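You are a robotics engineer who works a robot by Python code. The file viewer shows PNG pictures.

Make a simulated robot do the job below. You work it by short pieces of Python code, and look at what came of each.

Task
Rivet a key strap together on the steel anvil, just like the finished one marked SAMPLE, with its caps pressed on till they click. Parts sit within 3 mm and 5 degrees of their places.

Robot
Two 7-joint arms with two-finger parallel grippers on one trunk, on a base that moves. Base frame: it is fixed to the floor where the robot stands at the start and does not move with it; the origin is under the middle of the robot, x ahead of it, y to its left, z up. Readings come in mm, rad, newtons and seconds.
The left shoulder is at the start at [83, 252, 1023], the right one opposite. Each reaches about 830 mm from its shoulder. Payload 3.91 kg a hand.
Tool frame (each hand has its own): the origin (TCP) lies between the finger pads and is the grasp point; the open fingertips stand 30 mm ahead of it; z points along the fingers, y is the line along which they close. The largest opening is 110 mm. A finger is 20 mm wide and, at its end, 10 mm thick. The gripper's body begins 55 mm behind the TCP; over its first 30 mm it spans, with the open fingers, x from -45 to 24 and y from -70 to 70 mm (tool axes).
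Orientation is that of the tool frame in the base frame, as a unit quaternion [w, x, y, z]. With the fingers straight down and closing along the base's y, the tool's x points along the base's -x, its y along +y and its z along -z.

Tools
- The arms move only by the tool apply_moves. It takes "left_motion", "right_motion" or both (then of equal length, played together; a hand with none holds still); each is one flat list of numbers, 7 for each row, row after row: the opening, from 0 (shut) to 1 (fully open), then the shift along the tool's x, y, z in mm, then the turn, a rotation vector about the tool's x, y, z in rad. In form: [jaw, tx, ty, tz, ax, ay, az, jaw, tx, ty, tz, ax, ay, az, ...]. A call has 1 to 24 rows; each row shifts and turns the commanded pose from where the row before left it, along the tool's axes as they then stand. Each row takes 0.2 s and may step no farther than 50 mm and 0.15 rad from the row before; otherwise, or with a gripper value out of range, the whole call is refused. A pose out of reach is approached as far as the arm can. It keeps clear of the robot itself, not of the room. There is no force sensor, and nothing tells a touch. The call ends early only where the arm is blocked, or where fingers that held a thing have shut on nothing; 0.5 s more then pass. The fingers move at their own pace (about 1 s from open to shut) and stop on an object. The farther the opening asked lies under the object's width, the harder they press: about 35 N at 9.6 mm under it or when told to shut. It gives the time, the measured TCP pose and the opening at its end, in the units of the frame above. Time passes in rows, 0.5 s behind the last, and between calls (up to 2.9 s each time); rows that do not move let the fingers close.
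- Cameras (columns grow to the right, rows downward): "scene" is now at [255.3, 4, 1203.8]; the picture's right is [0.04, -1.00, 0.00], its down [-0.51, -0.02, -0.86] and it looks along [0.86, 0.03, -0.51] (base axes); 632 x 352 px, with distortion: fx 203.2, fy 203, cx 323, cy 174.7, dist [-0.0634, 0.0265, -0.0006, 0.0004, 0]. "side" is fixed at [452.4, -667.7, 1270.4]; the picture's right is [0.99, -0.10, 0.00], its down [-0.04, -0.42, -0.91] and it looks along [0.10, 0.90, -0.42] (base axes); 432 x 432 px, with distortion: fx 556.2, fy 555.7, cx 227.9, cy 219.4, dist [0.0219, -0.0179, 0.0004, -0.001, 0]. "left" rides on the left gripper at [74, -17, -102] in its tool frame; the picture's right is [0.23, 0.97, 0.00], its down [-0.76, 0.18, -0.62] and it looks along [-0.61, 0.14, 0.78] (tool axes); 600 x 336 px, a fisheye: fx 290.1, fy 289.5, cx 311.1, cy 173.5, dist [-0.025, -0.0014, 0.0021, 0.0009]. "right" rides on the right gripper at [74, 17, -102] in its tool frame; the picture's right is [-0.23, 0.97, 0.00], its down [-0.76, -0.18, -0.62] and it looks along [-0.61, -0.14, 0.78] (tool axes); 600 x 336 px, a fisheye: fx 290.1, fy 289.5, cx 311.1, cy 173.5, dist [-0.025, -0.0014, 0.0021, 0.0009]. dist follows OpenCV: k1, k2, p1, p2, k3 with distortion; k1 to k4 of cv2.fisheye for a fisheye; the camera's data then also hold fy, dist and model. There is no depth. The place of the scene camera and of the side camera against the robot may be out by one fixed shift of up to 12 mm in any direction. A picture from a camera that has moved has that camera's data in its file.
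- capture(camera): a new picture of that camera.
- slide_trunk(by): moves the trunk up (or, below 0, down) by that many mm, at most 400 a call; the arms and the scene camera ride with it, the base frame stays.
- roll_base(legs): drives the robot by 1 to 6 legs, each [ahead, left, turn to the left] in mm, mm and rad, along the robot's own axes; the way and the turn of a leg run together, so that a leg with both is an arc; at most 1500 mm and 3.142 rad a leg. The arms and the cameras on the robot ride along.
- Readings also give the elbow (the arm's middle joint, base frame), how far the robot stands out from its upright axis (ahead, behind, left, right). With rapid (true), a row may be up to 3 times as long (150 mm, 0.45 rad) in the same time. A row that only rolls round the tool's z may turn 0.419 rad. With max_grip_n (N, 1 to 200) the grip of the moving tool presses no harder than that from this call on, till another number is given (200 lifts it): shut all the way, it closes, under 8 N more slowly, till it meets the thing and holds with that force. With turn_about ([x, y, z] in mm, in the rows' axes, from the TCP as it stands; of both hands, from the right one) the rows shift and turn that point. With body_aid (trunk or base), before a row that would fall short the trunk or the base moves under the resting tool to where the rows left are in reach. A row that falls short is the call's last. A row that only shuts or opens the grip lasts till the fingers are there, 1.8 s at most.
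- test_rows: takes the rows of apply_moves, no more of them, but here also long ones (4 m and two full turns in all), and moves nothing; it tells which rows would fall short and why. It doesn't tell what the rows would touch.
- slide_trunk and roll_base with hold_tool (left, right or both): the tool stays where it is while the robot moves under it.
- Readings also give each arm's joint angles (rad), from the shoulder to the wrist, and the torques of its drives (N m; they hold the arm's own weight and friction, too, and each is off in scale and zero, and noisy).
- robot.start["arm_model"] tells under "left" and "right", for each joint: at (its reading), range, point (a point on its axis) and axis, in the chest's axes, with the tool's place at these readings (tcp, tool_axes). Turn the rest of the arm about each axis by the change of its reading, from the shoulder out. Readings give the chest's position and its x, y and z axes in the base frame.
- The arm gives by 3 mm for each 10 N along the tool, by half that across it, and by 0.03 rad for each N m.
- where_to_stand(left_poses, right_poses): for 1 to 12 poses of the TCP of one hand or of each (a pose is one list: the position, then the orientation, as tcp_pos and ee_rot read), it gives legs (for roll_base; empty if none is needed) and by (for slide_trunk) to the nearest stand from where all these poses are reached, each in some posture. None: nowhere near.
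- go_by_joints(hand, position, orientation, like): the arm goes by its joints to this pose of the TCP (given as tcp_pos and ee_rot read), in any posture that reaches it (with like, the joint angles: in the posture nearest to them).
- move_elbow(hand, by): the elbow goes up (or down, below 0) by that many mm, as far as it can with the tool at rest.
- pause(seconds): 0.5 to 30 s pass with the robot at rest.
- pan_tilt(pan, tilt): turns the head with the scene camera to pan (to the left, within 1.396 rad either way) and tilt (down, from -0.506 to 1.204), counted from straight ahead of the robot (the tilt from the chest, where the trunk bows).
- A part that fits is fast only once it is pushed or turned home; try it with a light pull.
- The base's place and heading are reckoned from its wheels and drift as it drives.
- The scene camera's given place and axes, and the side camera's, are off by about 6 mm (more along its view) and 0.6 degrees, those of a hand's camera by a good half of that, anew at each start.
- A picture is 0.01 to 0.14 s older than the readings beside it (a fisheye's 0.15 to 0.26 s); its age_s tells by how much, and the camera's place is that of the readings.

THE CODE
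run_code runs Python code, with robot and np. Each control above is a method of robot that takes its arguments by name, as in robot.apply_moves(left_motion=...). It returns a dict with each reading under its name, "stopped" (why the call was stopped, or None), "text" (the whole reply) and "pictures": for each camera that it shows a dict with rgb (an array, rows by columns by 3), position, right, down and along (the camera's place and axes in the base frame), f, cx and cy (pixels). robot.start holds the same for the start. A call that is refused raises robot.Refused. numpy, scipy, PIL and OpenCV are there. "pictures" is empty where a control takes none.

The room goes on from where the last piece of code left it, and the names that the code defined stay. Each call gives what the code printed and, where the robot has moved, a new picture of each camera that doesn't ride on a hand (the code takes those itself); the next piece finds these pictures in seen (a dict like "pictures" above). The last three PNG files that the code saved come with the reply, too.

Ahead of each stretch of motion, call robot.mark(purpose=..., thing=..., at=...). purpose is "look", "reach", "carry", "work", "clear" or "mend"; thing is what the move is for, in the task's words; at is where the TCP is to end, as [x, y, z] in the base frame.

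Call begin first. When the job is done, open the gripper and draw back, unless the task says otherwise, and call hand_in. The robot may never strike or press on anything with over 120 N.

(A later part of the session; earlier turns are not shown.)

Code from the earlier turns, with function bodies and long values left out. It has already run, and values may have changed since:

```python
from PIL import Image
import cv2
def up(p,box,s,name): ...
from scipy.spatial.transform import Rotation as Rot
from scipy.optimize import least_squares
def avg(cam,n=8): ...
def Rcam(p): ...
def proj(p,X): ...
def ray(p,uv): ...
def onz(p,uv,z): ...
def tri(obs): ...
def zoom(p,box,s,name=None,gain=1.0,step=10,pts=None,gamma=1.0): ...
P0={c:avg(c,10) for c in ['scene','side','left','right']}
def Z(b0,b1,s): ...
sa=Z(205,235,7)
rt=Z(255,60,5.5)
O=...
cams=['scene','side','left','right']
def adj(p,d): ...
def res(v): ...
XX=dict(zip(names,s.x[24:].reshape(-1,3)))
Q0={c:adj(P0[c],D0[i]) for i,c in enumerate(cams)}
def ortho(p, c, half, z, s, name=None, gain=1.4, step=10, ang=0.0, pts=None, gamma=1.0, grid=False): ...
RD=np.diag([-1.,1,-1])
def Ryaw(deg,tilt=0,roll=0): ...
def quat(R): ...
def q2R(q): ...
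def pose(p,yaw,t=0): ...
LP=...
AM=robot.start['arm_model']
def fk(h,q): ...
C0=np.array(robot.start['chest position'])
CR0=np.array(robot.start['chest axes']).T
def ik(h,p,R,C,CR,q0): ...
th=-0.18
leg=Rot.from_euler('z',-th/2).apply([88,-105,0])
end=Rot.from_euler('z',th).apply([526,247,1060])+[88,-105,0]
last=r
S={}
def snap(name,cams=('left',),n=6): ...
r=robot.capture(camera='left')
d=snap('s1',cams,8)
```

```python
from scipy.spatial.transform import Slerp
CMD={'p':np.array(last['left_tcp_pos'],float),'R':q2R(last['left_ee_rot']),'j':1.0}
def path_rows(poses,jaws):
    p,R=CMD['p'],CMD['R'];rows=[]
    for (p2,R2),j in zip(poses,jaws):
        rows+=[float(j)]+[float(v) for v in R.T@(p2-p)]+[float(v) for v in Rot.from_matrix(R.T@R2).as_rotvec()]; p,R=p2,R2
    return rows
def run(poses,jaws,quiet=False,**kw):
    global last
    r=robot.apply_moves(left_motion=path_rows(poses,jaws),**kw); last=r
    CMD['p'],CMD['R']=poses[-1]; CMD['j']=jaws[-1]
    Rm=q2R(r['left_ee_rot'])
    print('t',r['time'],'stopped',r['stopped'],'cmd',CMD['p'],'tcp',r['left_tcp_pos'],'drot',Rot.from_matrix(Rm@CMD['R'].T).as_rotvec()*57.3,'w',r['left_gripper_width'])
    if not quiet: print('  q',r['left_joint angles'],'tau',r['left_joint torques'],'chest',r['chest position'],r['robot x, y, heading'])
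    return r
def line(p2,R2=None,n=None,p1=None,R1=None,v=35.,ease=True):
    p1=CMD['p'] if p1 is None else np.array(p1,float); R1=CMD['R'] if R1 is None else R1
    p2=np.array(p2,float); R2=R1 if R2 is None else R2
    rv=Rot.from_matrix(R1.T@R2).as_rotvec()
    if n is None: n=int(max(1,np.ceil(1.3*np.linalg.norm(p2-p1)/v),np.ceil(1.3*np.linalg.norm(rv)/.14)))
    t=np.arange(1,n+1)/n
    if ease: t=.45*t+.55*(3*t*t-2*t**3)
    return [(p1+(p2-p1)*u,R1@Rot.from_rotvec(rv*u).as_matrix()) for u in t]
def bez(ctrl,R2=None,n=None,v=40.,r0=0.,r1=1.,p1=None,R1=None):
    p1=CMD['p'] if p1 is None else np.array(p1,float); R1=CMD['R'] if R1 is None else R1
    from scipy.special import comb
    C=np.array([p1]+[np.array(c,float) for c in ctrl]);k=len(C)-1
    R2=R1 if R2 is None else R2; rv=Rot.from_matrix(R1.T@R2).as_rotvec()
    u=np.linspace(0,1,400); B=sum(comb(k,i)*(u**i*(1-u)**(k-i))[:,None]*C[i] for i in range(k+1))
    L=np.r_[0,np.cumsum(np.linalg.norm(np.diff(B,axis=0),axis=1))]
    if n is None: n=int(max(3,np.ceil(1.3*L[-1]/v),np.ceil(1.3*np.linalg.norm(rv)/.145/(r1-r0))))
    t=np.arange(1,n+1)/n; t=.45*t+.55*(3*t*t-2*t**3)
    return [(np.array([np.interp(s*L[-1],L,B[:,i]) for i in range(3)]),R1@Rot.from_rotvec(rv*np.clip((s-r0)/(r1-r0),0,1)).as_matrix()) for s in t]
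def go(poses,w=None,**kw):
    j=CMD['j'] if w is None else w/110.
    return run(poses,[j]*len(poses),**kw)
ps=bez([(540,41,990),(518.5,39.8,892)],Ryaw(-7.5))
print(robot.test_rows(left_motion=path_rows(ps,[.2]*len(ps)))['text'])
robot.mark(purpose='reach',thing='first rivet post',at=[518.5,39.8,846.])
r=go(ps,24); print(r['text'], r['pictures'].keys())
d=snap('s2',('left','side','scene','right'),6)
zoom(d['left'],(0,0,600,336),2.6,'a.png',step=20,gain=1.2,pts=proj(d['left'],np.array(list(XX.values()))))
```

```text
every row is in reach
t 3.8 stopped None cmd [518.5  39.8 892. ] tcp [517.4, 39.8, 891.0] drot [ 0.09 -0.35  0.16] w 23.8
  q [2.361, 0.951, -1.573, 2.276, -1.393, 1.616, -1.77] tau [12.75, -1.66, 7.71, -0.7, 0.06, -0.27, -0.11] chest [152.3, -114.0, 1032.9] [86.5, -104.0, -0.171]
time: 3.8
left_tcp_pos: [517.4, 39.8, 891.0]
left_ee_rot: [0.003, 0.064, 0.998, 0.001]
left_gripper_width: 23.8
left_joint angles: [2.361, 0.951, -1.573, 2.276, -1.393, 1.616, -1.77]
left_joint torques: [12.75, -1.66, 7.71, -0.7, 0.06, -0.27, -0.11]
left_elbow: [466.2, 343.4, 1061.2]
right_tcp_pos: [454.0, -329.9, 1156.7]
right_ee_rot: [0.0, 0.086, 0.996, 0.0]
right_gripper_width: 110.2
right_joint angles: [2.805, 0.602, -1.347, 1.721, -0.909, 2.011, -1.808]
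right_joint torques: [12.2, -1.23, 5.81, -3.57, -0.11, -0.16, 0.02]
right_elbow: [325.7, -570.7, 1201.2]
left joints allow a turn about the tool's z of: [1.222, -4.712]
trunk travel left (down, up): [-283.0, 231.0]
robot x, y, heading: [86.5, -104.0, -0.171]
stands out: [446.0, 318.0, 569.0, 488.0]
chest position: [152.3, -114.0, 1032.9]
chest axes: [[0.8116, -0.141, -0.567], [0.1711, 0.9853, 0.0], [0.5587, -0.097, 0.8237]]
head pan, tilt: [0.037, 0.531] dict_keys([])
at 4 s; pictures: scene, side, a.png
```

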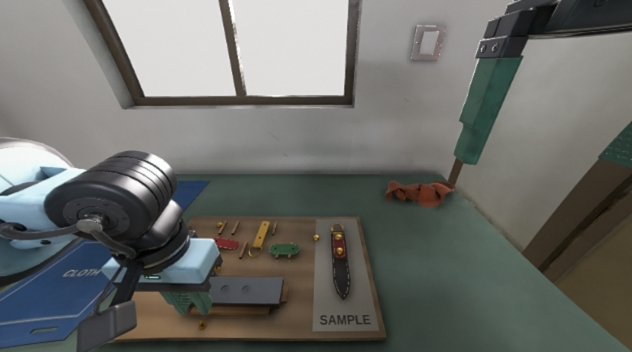

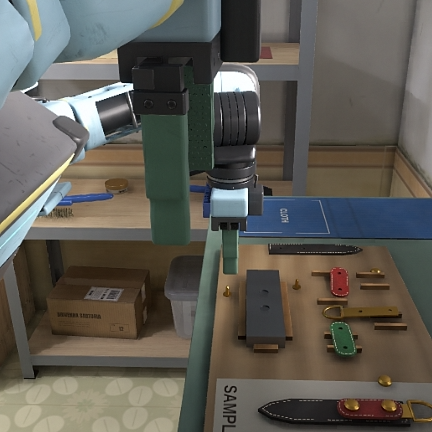

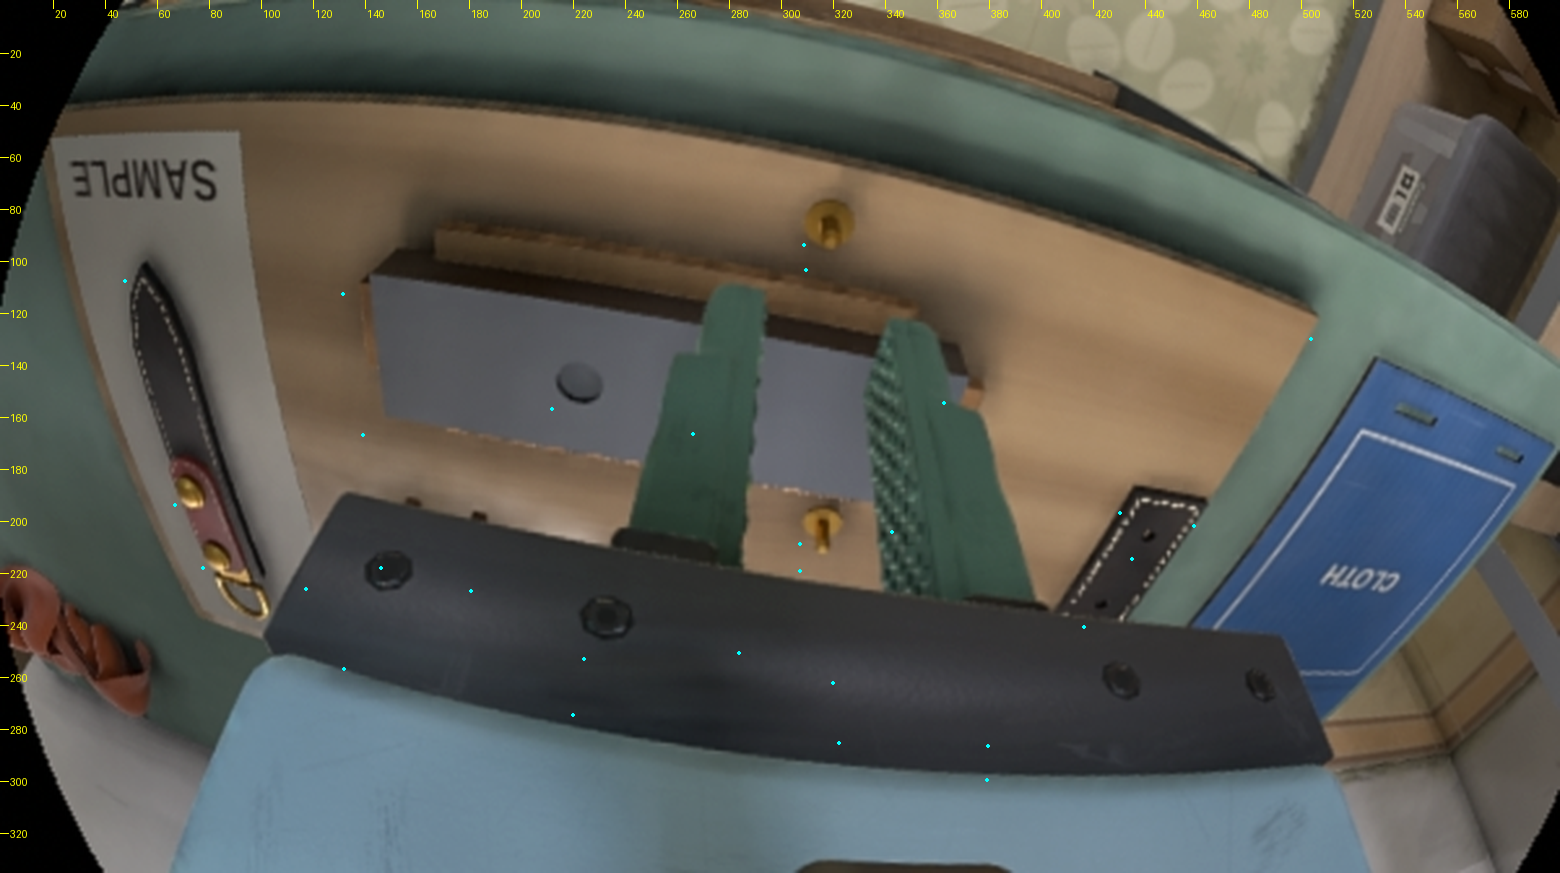

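```python
def toolpose(d): return np.array(d['r']['left_tcp_pos'],float),q2R(d['r']['left_ee_rot'])
def tips(d,w=None):
    p,R=toolpose(d); w=d['r']['left_gripper_width'] if w is None else w
    return np.array([p+R@np.array([x,s*(w/2+t),30]) for x in(-10,10) for s in(-1,1) for t in (0,10)])
d=S['s2']
zoom(d['left'],(200,65,400,220),7.5,'a.png',gain=1.5,pts=proj(d['left'],tips(d)))
a=zoom(d['side'],(200,215,270,310),9,gain=1.5,pts=proj(d['side'],tips(d)))
b=zoom(d['scene'],(150,257,240,352),9,gain=1.5,pts=proj(d['scene'],tips(d)))
def hcat(ims,name):
    H=max(i.height for i in ims);o=Image.new('RGB',(sum(i.width for i in ims),H));x=0
    for i in ims:o.paste(i,(x,0));x+=i.width
    if name:o.save(name)
    return o
def vcat(ims,name):
    W=max(i.width for i in ims);o=Image.new('RGB',(W,sum(i.height for i in ims)));x=0
    for i in ims:o.paste(i,(0,x));x+=i.height
    if name:o.save(name)
    return o
hcat([a,b],'b.png')
d1=S['s1']
hcat([zoom(d1['left'],(170,80,230,150),10,gain=1.5,pts=proj(d1['left'],tips(d1))),zoom(d1['left'],(385,120,445,190),10,gain=1.5,pts=proj(d1['left'],tips(d1)))],'c.png')
for k in ('s1','s2'):
    p,R=toolpose(S[k]); print(R.T@(S[k]['left']['position']-p), (R.T@Rcam(S[k]['left'])).T.round(4).tolist())
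```

```text
[  73.99  -17.54 -102.9 ] [[0.2272, 0.9739, -0.0006], [-0.7612, 0.1771, -0.6239], [-0.6074, 0.1422, 0.7815]]
[  73.19  -15.51 -102.37] [[0.2251, 0.9743, 0.0014], [-0.7629, 0.1772, -0.6218], [-0.6061, 0.1389, 0.7832]]
at 4 s; pictures: a.png, b.png, c.png
```

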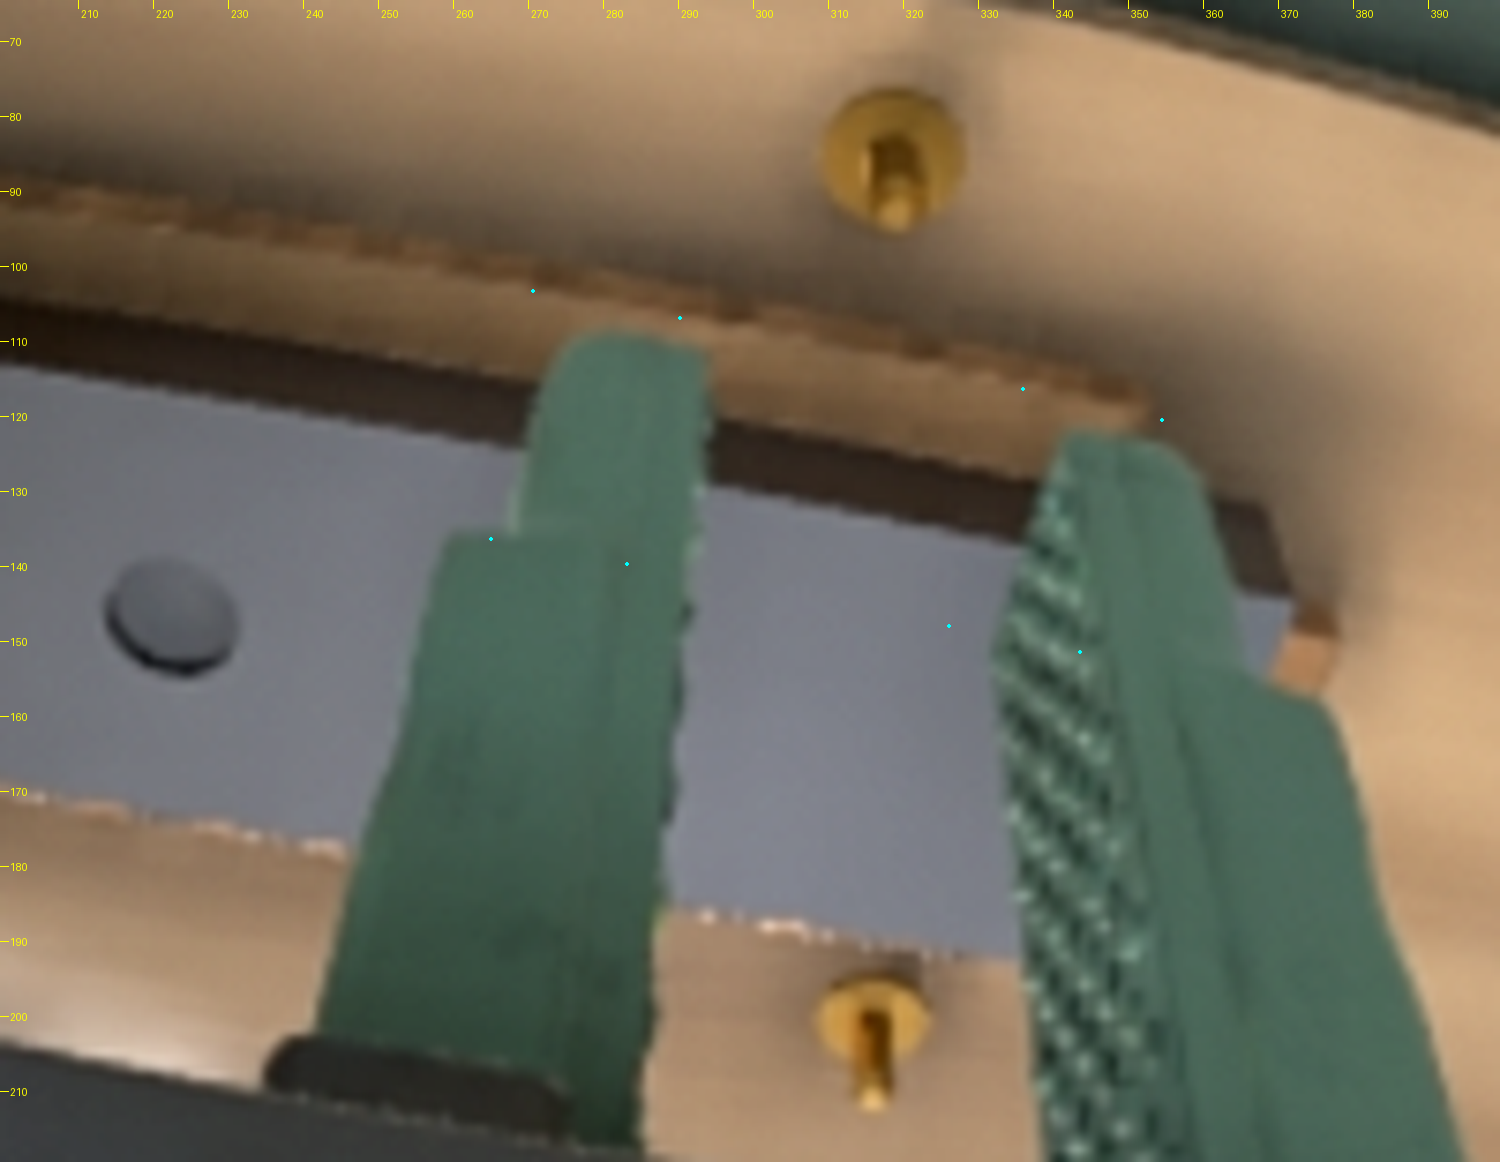

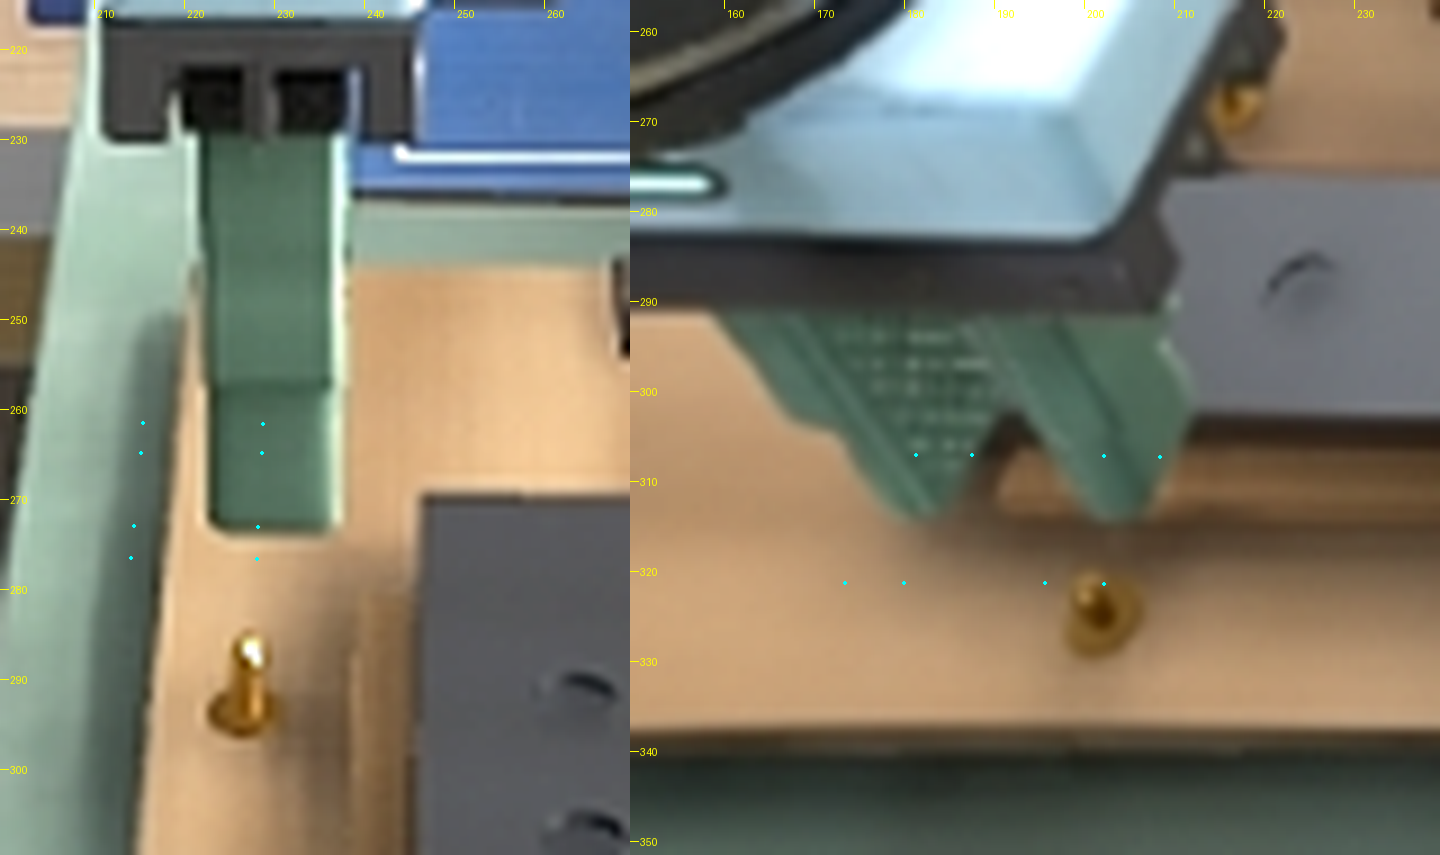

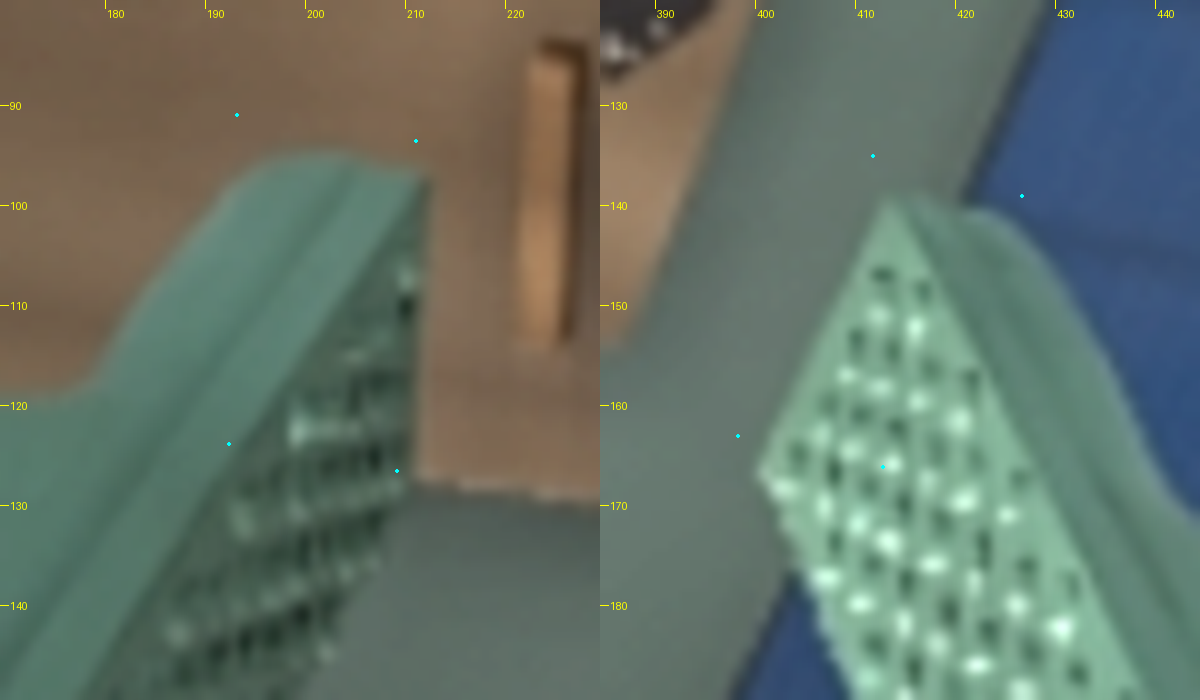

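```python
d=S['s2']
zoom(d['left'],(10,30,250,245),6,'a.png',gain=1.5)
zoom(d['left'],(340,100,520,250),7,'b.png',gain=1.5)
zoom(S['s1']['left'],(85,0,445,160),4.4,'c.png',gain=1.5)
```

```text
at 4 s; pictures: a.png, b.png, c.png
```

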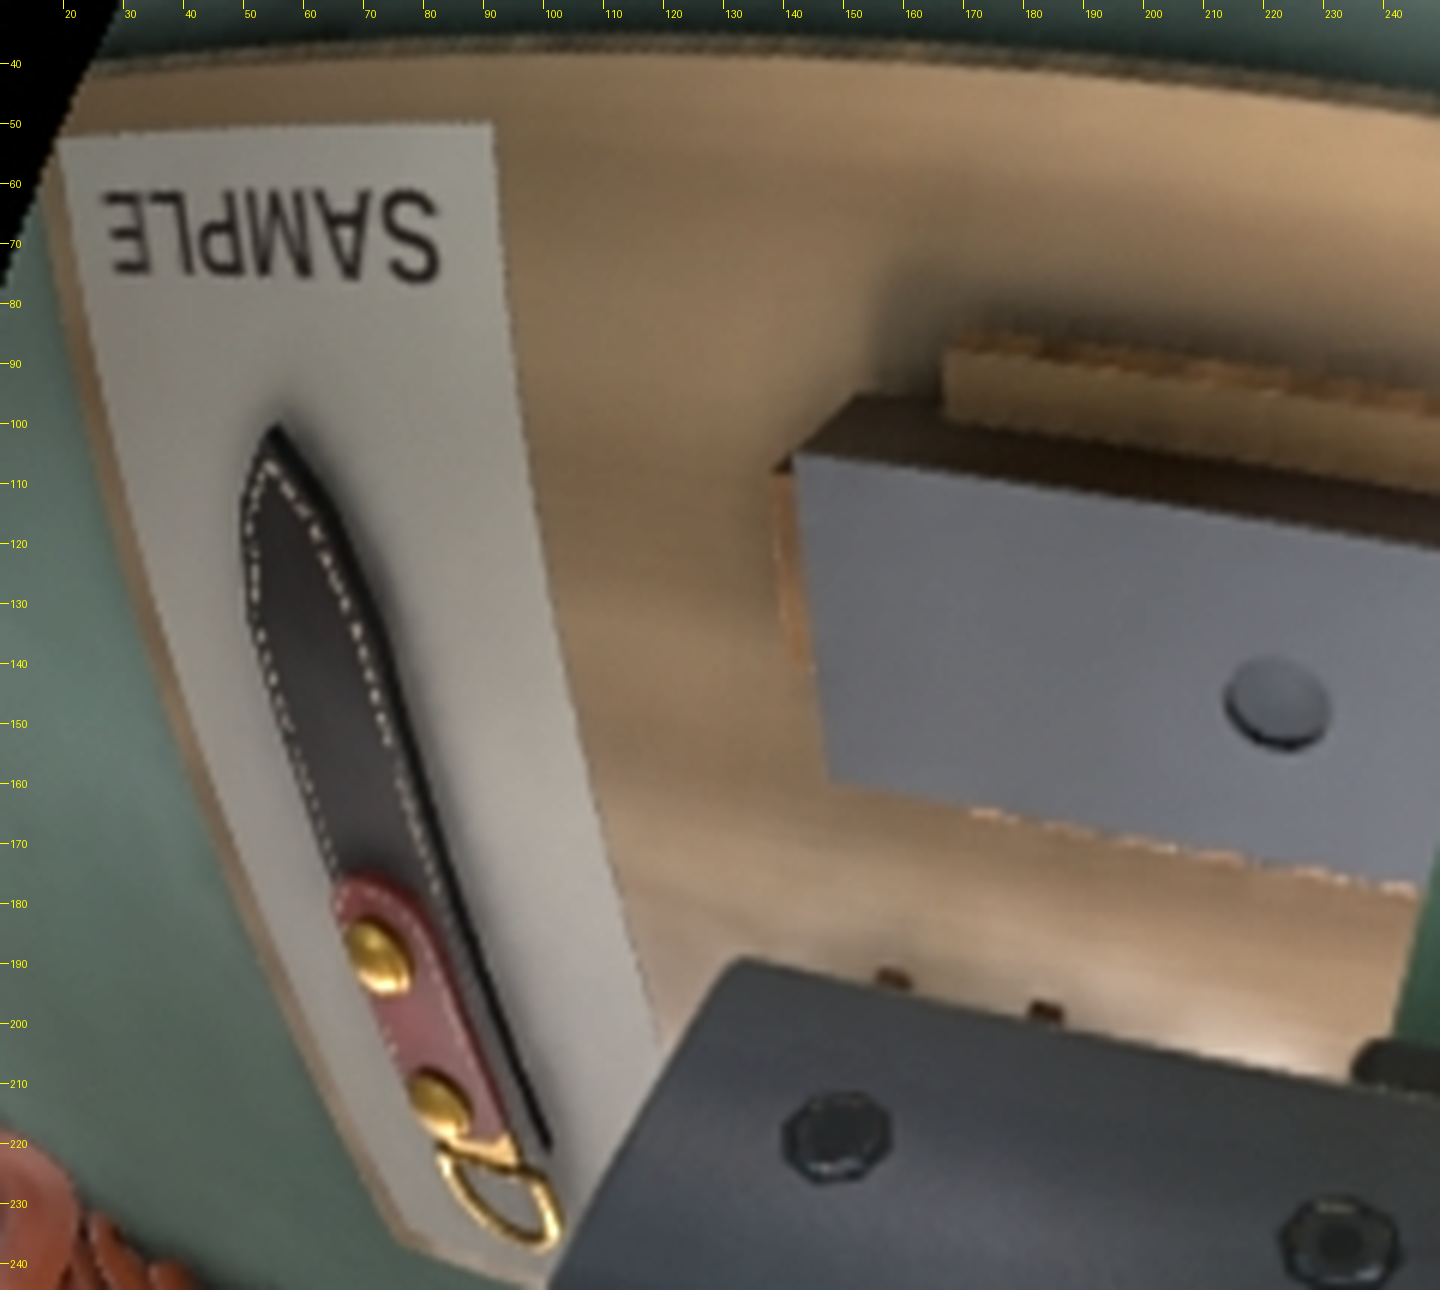

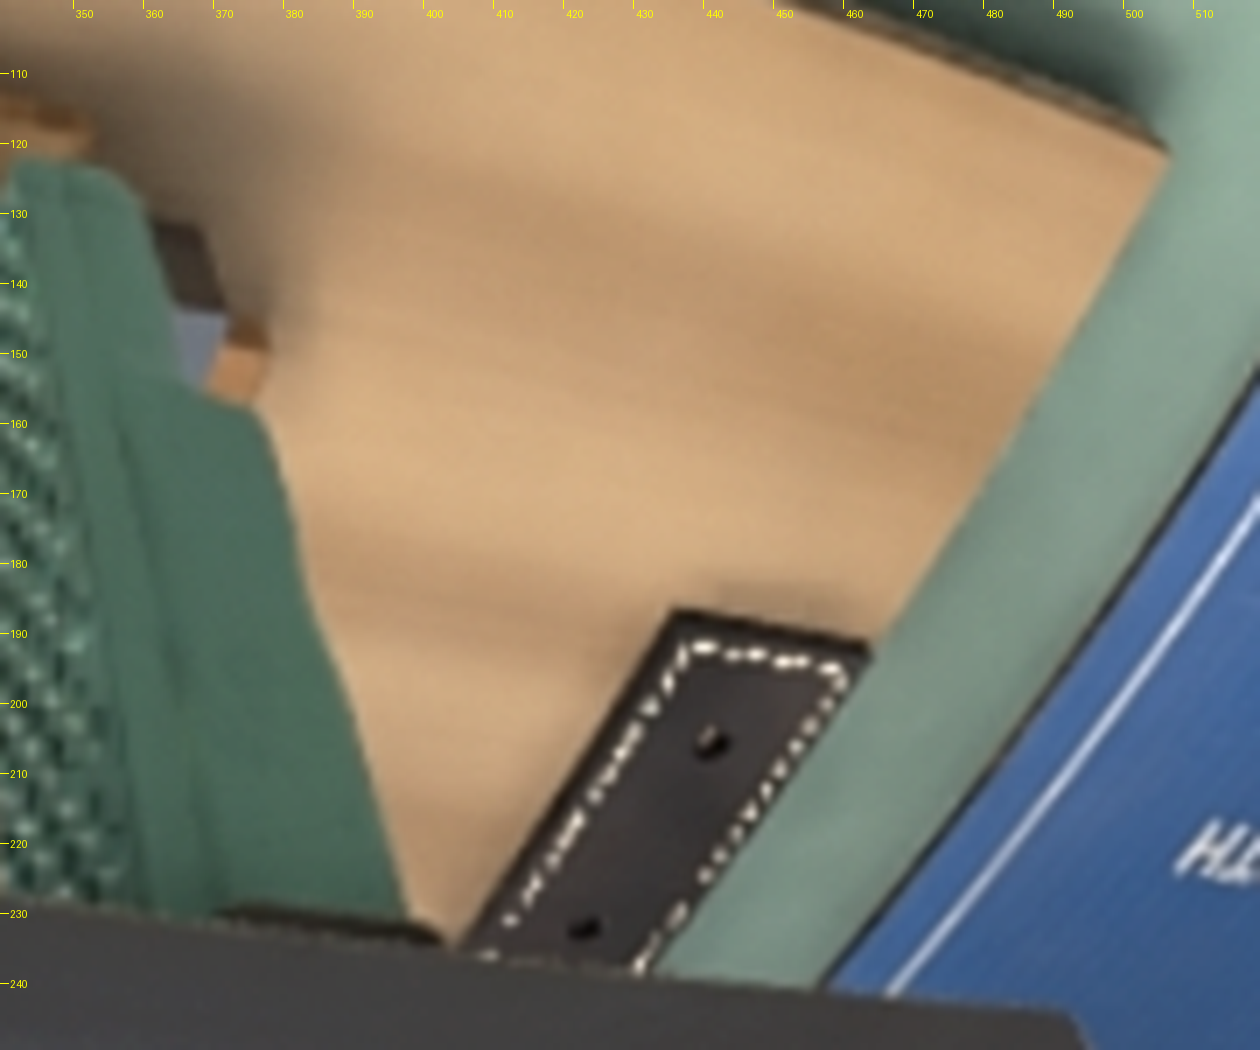

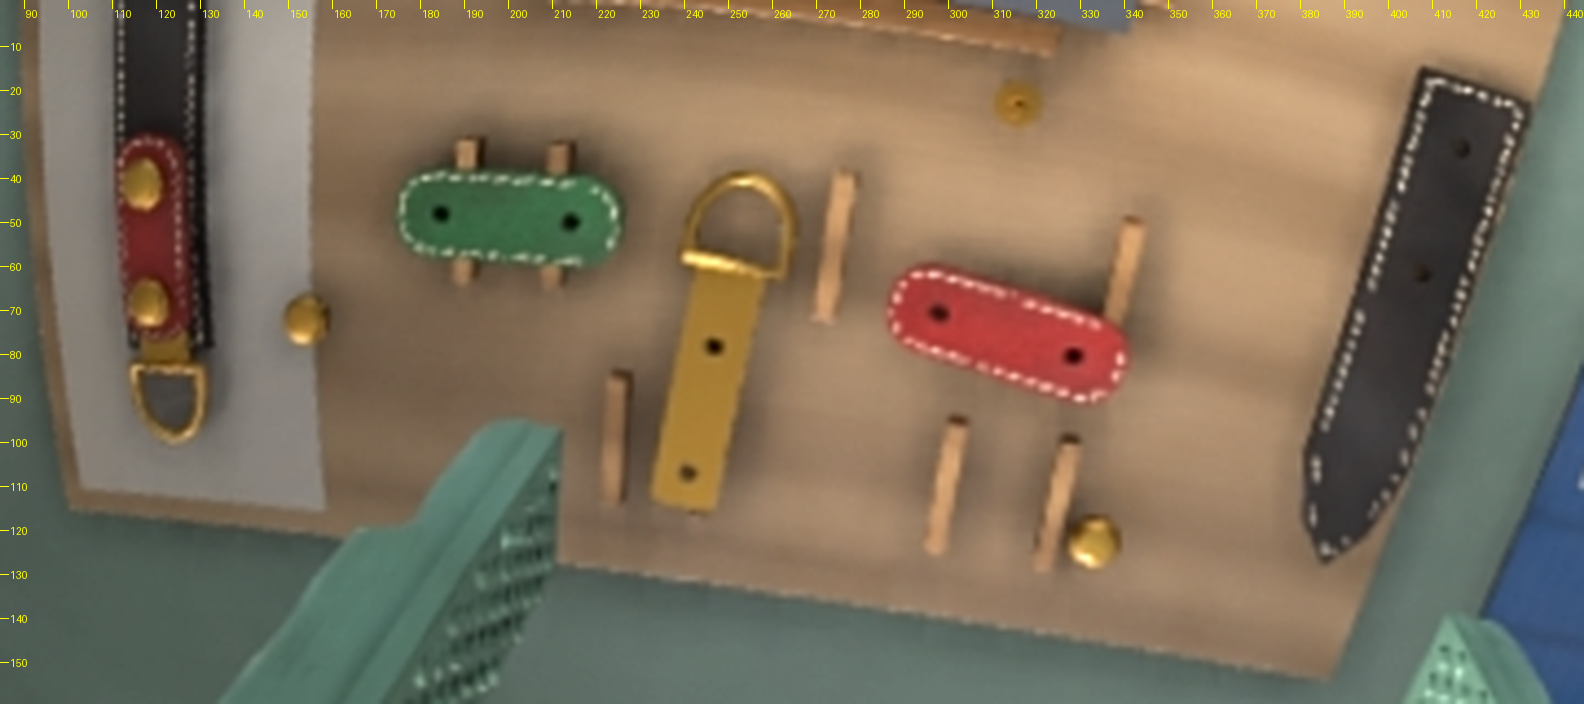

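```python
V={c+'0':P0[c] for c in cams}
V.update(left1=S['s1']['left'],scene1=S['s1']['scene'],right1=S['s1']['right'],left2=S['s2']['left'])
OB={n:{c+'0':uv for c,uv in o.items()} for n,o in O.items()}
def add(v,zf,**k):
    for n,xy in k.items(): OB.setdefault(n,{})[v]=zf(*xy)
add('left1',Z(85,0,4.4),gL=(571,222),gR=(441,214),yN=(714,346),yF=(688,473),rR=(939,313),rL=(1074,356),kN=(1461,149),kF=(1422,274),ktip=(1323,564),kc1=(1531,104),kc2=(1421,66),bFL=(1329,681),bFR=(69,508),papF=(325,511),papFR=(81,487),postF=(1017,103),capR=(306,319),capL=(1094,541),sc1=(141,184),sc2=(148,302),anvFL=(1128,33))
add('left2',Z(10,30,6),papN=(492,122),papNR=(57,139),anvNR=(794,454),anvFR=(829,779),dimR=(1278,703),sc1=(378,953),sc2=(440,1104),bFR=(398,1243),anvNRb=(856,394))
add('left2',Z(340,100,7),anvNL=(227,314),bNL=(1172,155),kN=(711,742),kF=(584,929),anvNLb=(200,224))
add('left2',Z(200,65,7.5),postN=(893,158),postF=(873,1020),postNt=(896,218),postFt=(872,1101))
add('scene1',Z(85,205,5),anvNL=(492,491),anvFL=(561,356),anvNR=(972,497),anvFR=(991,361),dimL=(700,419),dimR=(806,420),gL=(952,218),gR=(1041,219),yN=(875,164),yF=(900,99),rL=(656,181),rR=(733,196),kN=(344,357),kF=(408,270),bNL=(28,686),bFL=(543,56),bFR=(1371,61),bNR=(1506,661),papN=(1138,632),papNR=(1470,629),papF=(1156,71),papFR=(1356,71),postN=(589,602),postF=(657,318),capR=(1155,163),capL=(673,101),sc1=(1273,229),sc2=(1266,160))
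add('right1',Z(300,0,4.5),anvNL=(1101,127),anvFL=(1102,241),anvNR=(775,145),anvFR=(781,271),dimL=(992,194),dimR=(919,198),gL=(839,433),gR=(758,445),yN=(914,486),yF=(908,572),rL=(1085,432),rR=(1021,427),kN=(1220,240),kF=(1214,320),bNR=(265,88),bFR=(388,746),papN=(598,60),papNR=(300,106),papFR=(410,726),postN=(1002,53),postF=(1042,290))
add('right0',rt,papN=(442,99),papNR=(72,134),papFR=(193,787),bNR=(36,102),bFR=(173,809))
add('side0',sa,anvNRb=(288,790))
for n in ('ktip','stip','kc2'): OB.pop(n)
# map frame
ang0=np.radians(-7.4); RM0=Rot.from_euler('z',ang0).as_matrix(); tM0=np.array([566.6,-6.6,828.7])
def mkcam(p,pos,R):
    q=dict(p); q['position']=np.array(pos,float); q['right'],q['down'],q['along']=R.T; q['_R']=R; return q
def Rcam(p):
    if '_R' in p: return p['_R']
    M=np.array([p['right'],p['down'],p['along']],float).T
    u,s,vt=np.linalg.svd(M); return u@vt
def adj(p,d): return mkcam(p,p['position']+d[:3],cv2.Rodrigues(np.array(d[3:],float))[0]@Rcam(p))
VM={k:mkcam(p,RM0.T@(p['position']-tM0),RM0.T@Rcam(p)) for k,p in V.items()}
vn=list(VM); free=[n for n in OB if not n.startswith(('anv','dim','b','pap'))]
Xf=np.array([tri([(VM[v],uv) for v,uv in OB[n].items()])[0] for n in free])
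for n in OB:
    if n not in free: print(n,tri([(VM[v],uv) for v,uv in OB[n].items()])[0])
gk=['W','H','bx0','bx1','by0','by1','px0','px1','py0','py1','ds','ba']
g0=np.array([50,18,-70,220,-280,205,-60,210,-270,-147,20,0.])
def fixedpts(g):
    W,H,bx0,bx1,by0,by1,px0,px1,py0,py1,ds,ba=g; Rb=Rot.from_euler('z',ba,degrees=True).as_matrix()
    F=dict(anvNL=(-W/2,85,0),anvFL=(W/2,85,0),anvNR=(-W/2,-85,0),anvFR=(W/2,-85,0),anvNRb=(-W/2,-85,-H),anvNLb=(-W/2,85,-H),dimL=(0,ds,0),dimR=(0,-ds,0))
    for k,v in dict(bNL=(bx0,by1,-H),bFL=(bx1,by1,-H),bNR=(bx0,by0,-H),bFR=(bx1,by0,-H),papN=(px0,py1,-H+.3),papF=(px1,py1,-H+.3),papNR=(px0,py0,-H+.3),papFR=(px1,py0,-H+.3)).items(): F[k]=Rb@v
    return F
def res(v):
    D=v[:6*len(vn)].reshape(-1,6); g=v[6*len(vn):6*len(vn)+len(gk)]; X=dict(zip(free,v[6*len(vn)+len(gk):].reshape(-1,3))); X.update(fixedpts(g)); r=[]
    for k,dd in zip(vn,D):
        q=adj(VM[k],dd); ns=[n for n in OB if k in OB[n]]
        r.append((proj(q,[X[n] for n in ns])-[OB[n][k] for n in ns]).ravel()/.25)
    return np.concatenate(r)
s=least_squares(res,np.r_[np.zeros(6*len(vn)),g0,Xf.ravel()],x_scale='jac')
s=least_squares(res,s.x,loss='soft_l1',x_scale='jac')
print('rms px',np.std(s.fun)*.25)
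D=s.x[:6*len(vn)].reshape(-1,6); G=s.x[6*len(vn):6*len(vn)+len(gk)]; XM=dict(zip(free,s.x[6*len(vn)+len(gk):].reshape(-1,3)))
VM={k:adj(VM[k],dd) for k,dd in zip(vn,D)}
print(dict(zip(gk,G.round(2).tolist())))
for n in XM: print(n,XM[n])
for a,b in (('gL','gR'),('yN','yF'),('rL','rR'),('kN','kF'),('sc1','sc2')): print(a,np.linalg.norm(XM[a]-XM[b]))
for k in vn:
    R=Rcam(V[k])@Rcam(VM[k]).T; print(k,'map in base',V[k]['position']-R@VM[k]['position'],Rot.from_matrix(R).as_rotvec()*57.3)
```

```text
anvNL [-23.72  85.6    1.22]
anvFL [26.01 85.1   4.48]
anvNR [-23.47 -83.87  -0.62]
anvFR [ 26.94 -84.17   0.25]
dimL [ 3.35 19.46  4.26]
dimR [  2.41 -18.39   1.21]
bNL [-68.38 204.57 -15.25]
bFL [222.15 204.84 -15.69]
papF [ 210.58 -145.04  -18.  ]
bFR [ 224.12 -264.93  -22.62]
papFR [ 208.94 -253.74  -14.6 ]
papN [ -57.87 -142.54  -22.84]
papNR [ -58.02 -254.17  -22.36]
anvNRb [-24.27 -77.23 -21.35]
anvNLb [-119.96   29.74  147.66]
bNR [ -69.94 -262.89   -9.06]
rms px 0.25327520584953195
{'W': 49.93, 'H': 18.0, 'bx0': -69.64, 'bx1': 218.66, 'by0': -263.99, 'by1': 205.28, 'px0': -60.06, 'px1': 208.65, 'py0': -254.48, 'py1': -144.72, 'ds': 19.85, 'ba': -0.09}
gL [ 99.84 -54.89  -6.67]
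gR [ 99.62 -94.85  -7.01]
yN [134.04 -10.46  -9.65]
yF [173.53 -14.31  -4.17]
rL [119.87  91.05  -7.16]
rR [115.27  51.91 -12.03]
kN [ 33.34 184.9  -13.98]
kF [ 73.62 184.91 -13.37]
kc1 [ 13.14 201.94 -14.13]
postN [-53.84  39.28 -14.95]
postF [ 51.53  62.16 -14.95]
postNt [-53.29  39.39  -1.74]
postFt [51.6  62.03 -2.4 ]
capR [ 138.51 -145.99  -14.41]
capL [180.79 110.87 -14.14]
sc1 [  89.67 -200.03   -2.46]
sc2 [ 129.56 -199.96   -2.24]
gL 39.96893195002136
yN 40.04996337922618
rL 39.70812089288893
kN 40.28350717962919
sc1 39.893370775167654
scene0 map in base [569.66 -13.21 832.68] [ 0.11 -0.32 -7.52]
side0 map in base [572.39 -10.58 836.69] [-0.15 -0.25 -7.86]
left0 map in base [565.42  -5.05 826.28] [-0.2  -0.63 -7.36]
right0 map in base [568.24  -5.97 830.81] [-0.02 -0.41 -7.71]
left1 map in base [564.23  -2.66 827.14] [-0.12 -0.34 -7.23]
scene1 map in base [567.24  -9.38 835.12] [ 0.1  -0.13 -7.25]
right1 map in base [569.18  -3.77 831.73] [-0.    0.11 -7.26]
left2 map in base [562.48   0.22 822.45] [-0.28  0.02 -7.05]
at 4 s; pictures: none, as the robot has not moved
```

```python
from scipy.ndimage import map_coordinates, gaussian_filter
def resI(v):
    I=v[-4:]; v=v[:-4]
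    D=v[:6*len(vn)].reshape(-1,6); g=v[6*len(vn):6*len(vn)+len(gk)]; X=dict(zip(free,v[6*len(vn)+len(gk):].reshape(-1,3))); X.update(fixedpts(g)); r=[]
    for k,dd in zip(vn,D):
        q=adj(VM[k],dd); ns=[n for n in OB if k in OB[n]]
        if k.startswith('left'):
            q['f']+=I[0];q['fy']+=I[1];q['cx']+=I[2];q['cy']+=I[3]
        r.append((proj(q,[X[n] for n in ns])-[OB[n][k] for n in ns]).ravel()/.25)
    return np.concatenate(r)
sI=least_squares(resI,np.r_[np.zeros(6*len(vn)),G,np.array([XM[n] for n in free]).ravel(),np.zeros(4)],x_scale='jac')
cov=np.linalg.pinv(sI.jac.T@sI.jac); print('intr',sI.x[-4:],np.sqrt(np.diag(cov))[-4:],np.std(sI.fun)*.25)
print('pose sd',np.sqrt(np.diag(cov))[:48].reshape(-1,6)*[1,1,1,57,57,57])
RT0=np.array([[0.2272,0.9739,0],[-0.7612,0.1776,-0.6237],[-0.6074,0.1417,0.7816]]).T
u,_,vt=np.linalg.svd(RT0);RT0=u@vt
CT0=mkcam(P0['left'],[74,-17.3,-102.4],RT0)
FO=[(109.8,1,-1,(212.3,97.3)),(109.8,-1,-1,(211.0,127.5)),(109.8,1,1,(413.5,139.1)),(109.8,-1,1,(400.2,166.5)),(23.8,1,-1,(294.0,111.0)),(23.8,1,1,(341.1,121.6)),(23.8,-1,1,(331.9,151.2))]
def rf(v):
    q=adj(CT0,v[:6]); X=[(sx*v[6],sy*(w/2+v[7]),30) for w,sx,sy,_ in FO]
    return np.r_[((proj(q,X)-[o[3] for o in FO])/.35).ravel(),v[:3]/3,v[3:6]/.005]
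sf=least_squares(rf,np.r_[np.zeros(6),10,0]); print(sf.x[:3],sf.x[3:6]*57.3,sf.x[6:],sf.fun[:14]*.35, np.sqrt(np.diag(np.linalg.inv(sf.jac.T@sf.jac))))
CT=adj(CT0,sf.x[:6])
def tool_in_map(q):
    R=Rcam(q)@Rcam(CT).T; return q['position']-R@CT['position'],R
for k,rr in (('left0',robot.start),('left1',S['s1']['r']),('left2',S['s2']['r'])):
    p,R=tool_in_map(VM[k]); tip=p+30*R[:,2]; Rb=q2R(rr['left_ee_rot']); tipb=np.array(rr['left_tcp_pos'])+30*Rb[:,2]
    print(k,'tip in map',tip,Rot.from_matrix(R@RD).as_rotvec()*57.3,'map origin',tipb-Rot.from_euler('z',-7.2,degrees=True).apply(tip))
p,R=tool_in_map(VM['left2']); T=np.array([p+R@np.array([x,s*(11.9+t),30]) for x in(-10,10) for s in(-1,1) for t in (0,10)])
a=zoom(S['s2']['side'],(200,215,270,310),9,gain=1.5,pts=proj(VM['side0'],T))
b=zoom(S['s2']['scene'],(150,257,240,352),9,gain=1.5,pts=proj(VM['scene1'],T))
hcat([a,b],'a.png')
```

```text
intr [-0.37 -0.9   1.01  0.85] [0.64 0.91 1.39 0.79] 0.24766878792552346
pose sd [[1.12 1.5  1.38 0.15 0.17 0.11]
 [1.13 1.13 1.86 0.09 0.1  0.06]
 [1.11 0.87 1.13 0.24 0.21 0.16]
 [1.2  1.18 1.19 0.13 0.16 0.07]
 [1.53 0.86 0.91 0.22 0.25 0.14]
 [0.85 0.86 0.87 0.1  0.12 0.07]
 [1.45 0.9  1.51 0.12 0.18 0.07]
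 [0.58 0.36 0.48 0.22 0.2  0.17]]
[ 1.65 -1.33 -1.04] [ 0.26  0.03 -0.22] [9.62 0.74] [ 0.39 -0.6  -0.27  0.6   0.04  0.3   0.26 -0.67 -0.22  0.4   0.23  0.01 -0.44 -0.08] [0.7  0.64 0.6  0.   0.   0.   0.09 0.15]
left0 tip in map [-67.53 244.94 204.25] [0.54 0.64 7.24] map origin [562.46  -4.68 825.45]
left1 tip in map [ 78.48  62.01 201.4 ] [ 0.39  0.31 -2.87] map origin [561.07  -3.38 827.9 ]
left2 tip in map [-47.04  36.65  37.61] [ 0.57 -0.25 -0.63] map origin [559.66  -2.4  823.39]
at 4 s; pictures: a.png
```

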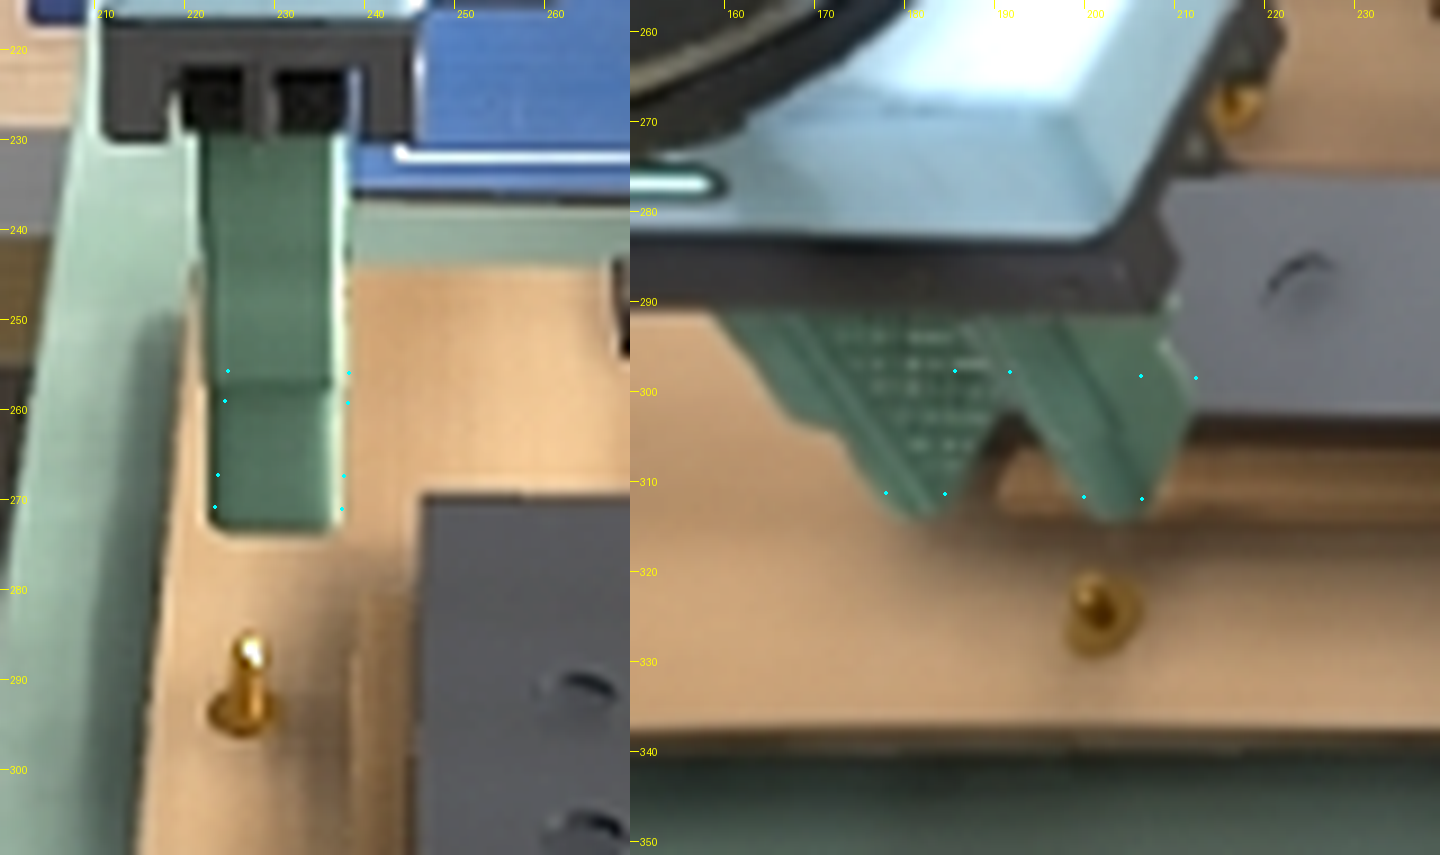

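```python
def flow(a,b,boxes=((300,70,340,100),(200,130,245,165),(20,50,100,90),(425,180,470,215))):
    out=[]
    for x0,y0,x1,y1 in boxes:
        A=a[y0:y1,x0:x1].mean(2).astype(np.float32);B=b[y0:y1,x0:x1].mean(2).astype(np.float32)
        try: _,W=cv2.findTransformECC(A,B,np.eye(2,3,dtype=np.float32),cv2.MOTION_TRANSLATION,(3,100,1e-5),None,3); out+=list(W[:,2])
        except: out+=[np.nan]*2
    return np.array(out)
for i in range(4):
    r=robot.capture(camera='left');p=r['pictures']['left']; print(r['taken'],p['age_s'],p['position'],flow(S['s2']['left']['rgb'],p['rgb']))
p=avg('side');print(flow(S['s2']['side']['rgb'],p['rgb'],((215,250,244,280),(250,260,350,340))), flow(P0['side']['rgb'],p['rgb'],((250,260,350,340),)))
p=avg('scene');print(flow(S['s2']['scene']['rgb'],p['rgb'],((150,265,205,300),(225,220,350,320))), flow(S['s1']['scene']['rgb'],p['rgb'],((225,220,350,320),)))
```

```text
0.216 [442.2  33.6 992.9] [-0.   -0.    0.01 -0.01 -0.    0.   -0.01  0.  ]
 0.216 [442.2  33.6 992.9] [-0.01  0.01  0.02 -0.   -0.    0.   -0.   -0.  ]
 0.216 [442.2  33.6 992.9] [-0.01 -0.   -0.02  0.    0.    0.   -0.   -0.  ]
 0.216 [442.2  33.6 992.9] [-0.01 -0.01  0.01 -0.    0.   -0.    0.    0.  ]
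[-0.    0.01 -0.    0.  ] [-0.    0.03]
[ 0. -0. -0.  0.] [ 0.07 -0.05]
at 4 s; pictures: none, as the robot has not moved
```

```python
last=robot.pause(seconds=0.5); print(last['time'],last['left_tcp_pos'],last['left_ee_rot'],last['left_gripper_width'])
d=snap('s2b',('left','side','scene'))
p=d['left'];print(p['age_s'],p['position'],flow(S['s2']['left']['rgb'],p['rgb']))
print(flow(S['s2']['side']['rgb'],d['side']['rgb'],((215,250,244,280),(250,260,350,340))))
```

```text
4.3 [517.5, 39.8, 891.4] [0.003, 0.064, 0.998, 0.0] 23.8
0.194 [442.4  33.6 993.2] [-0.5   4.71 -1.96  5.4  -3.04  3.26 -0.    5.01]
[-0.05 -0.   -0.    0.  ]
at 4 s; pictures: scene, side
```

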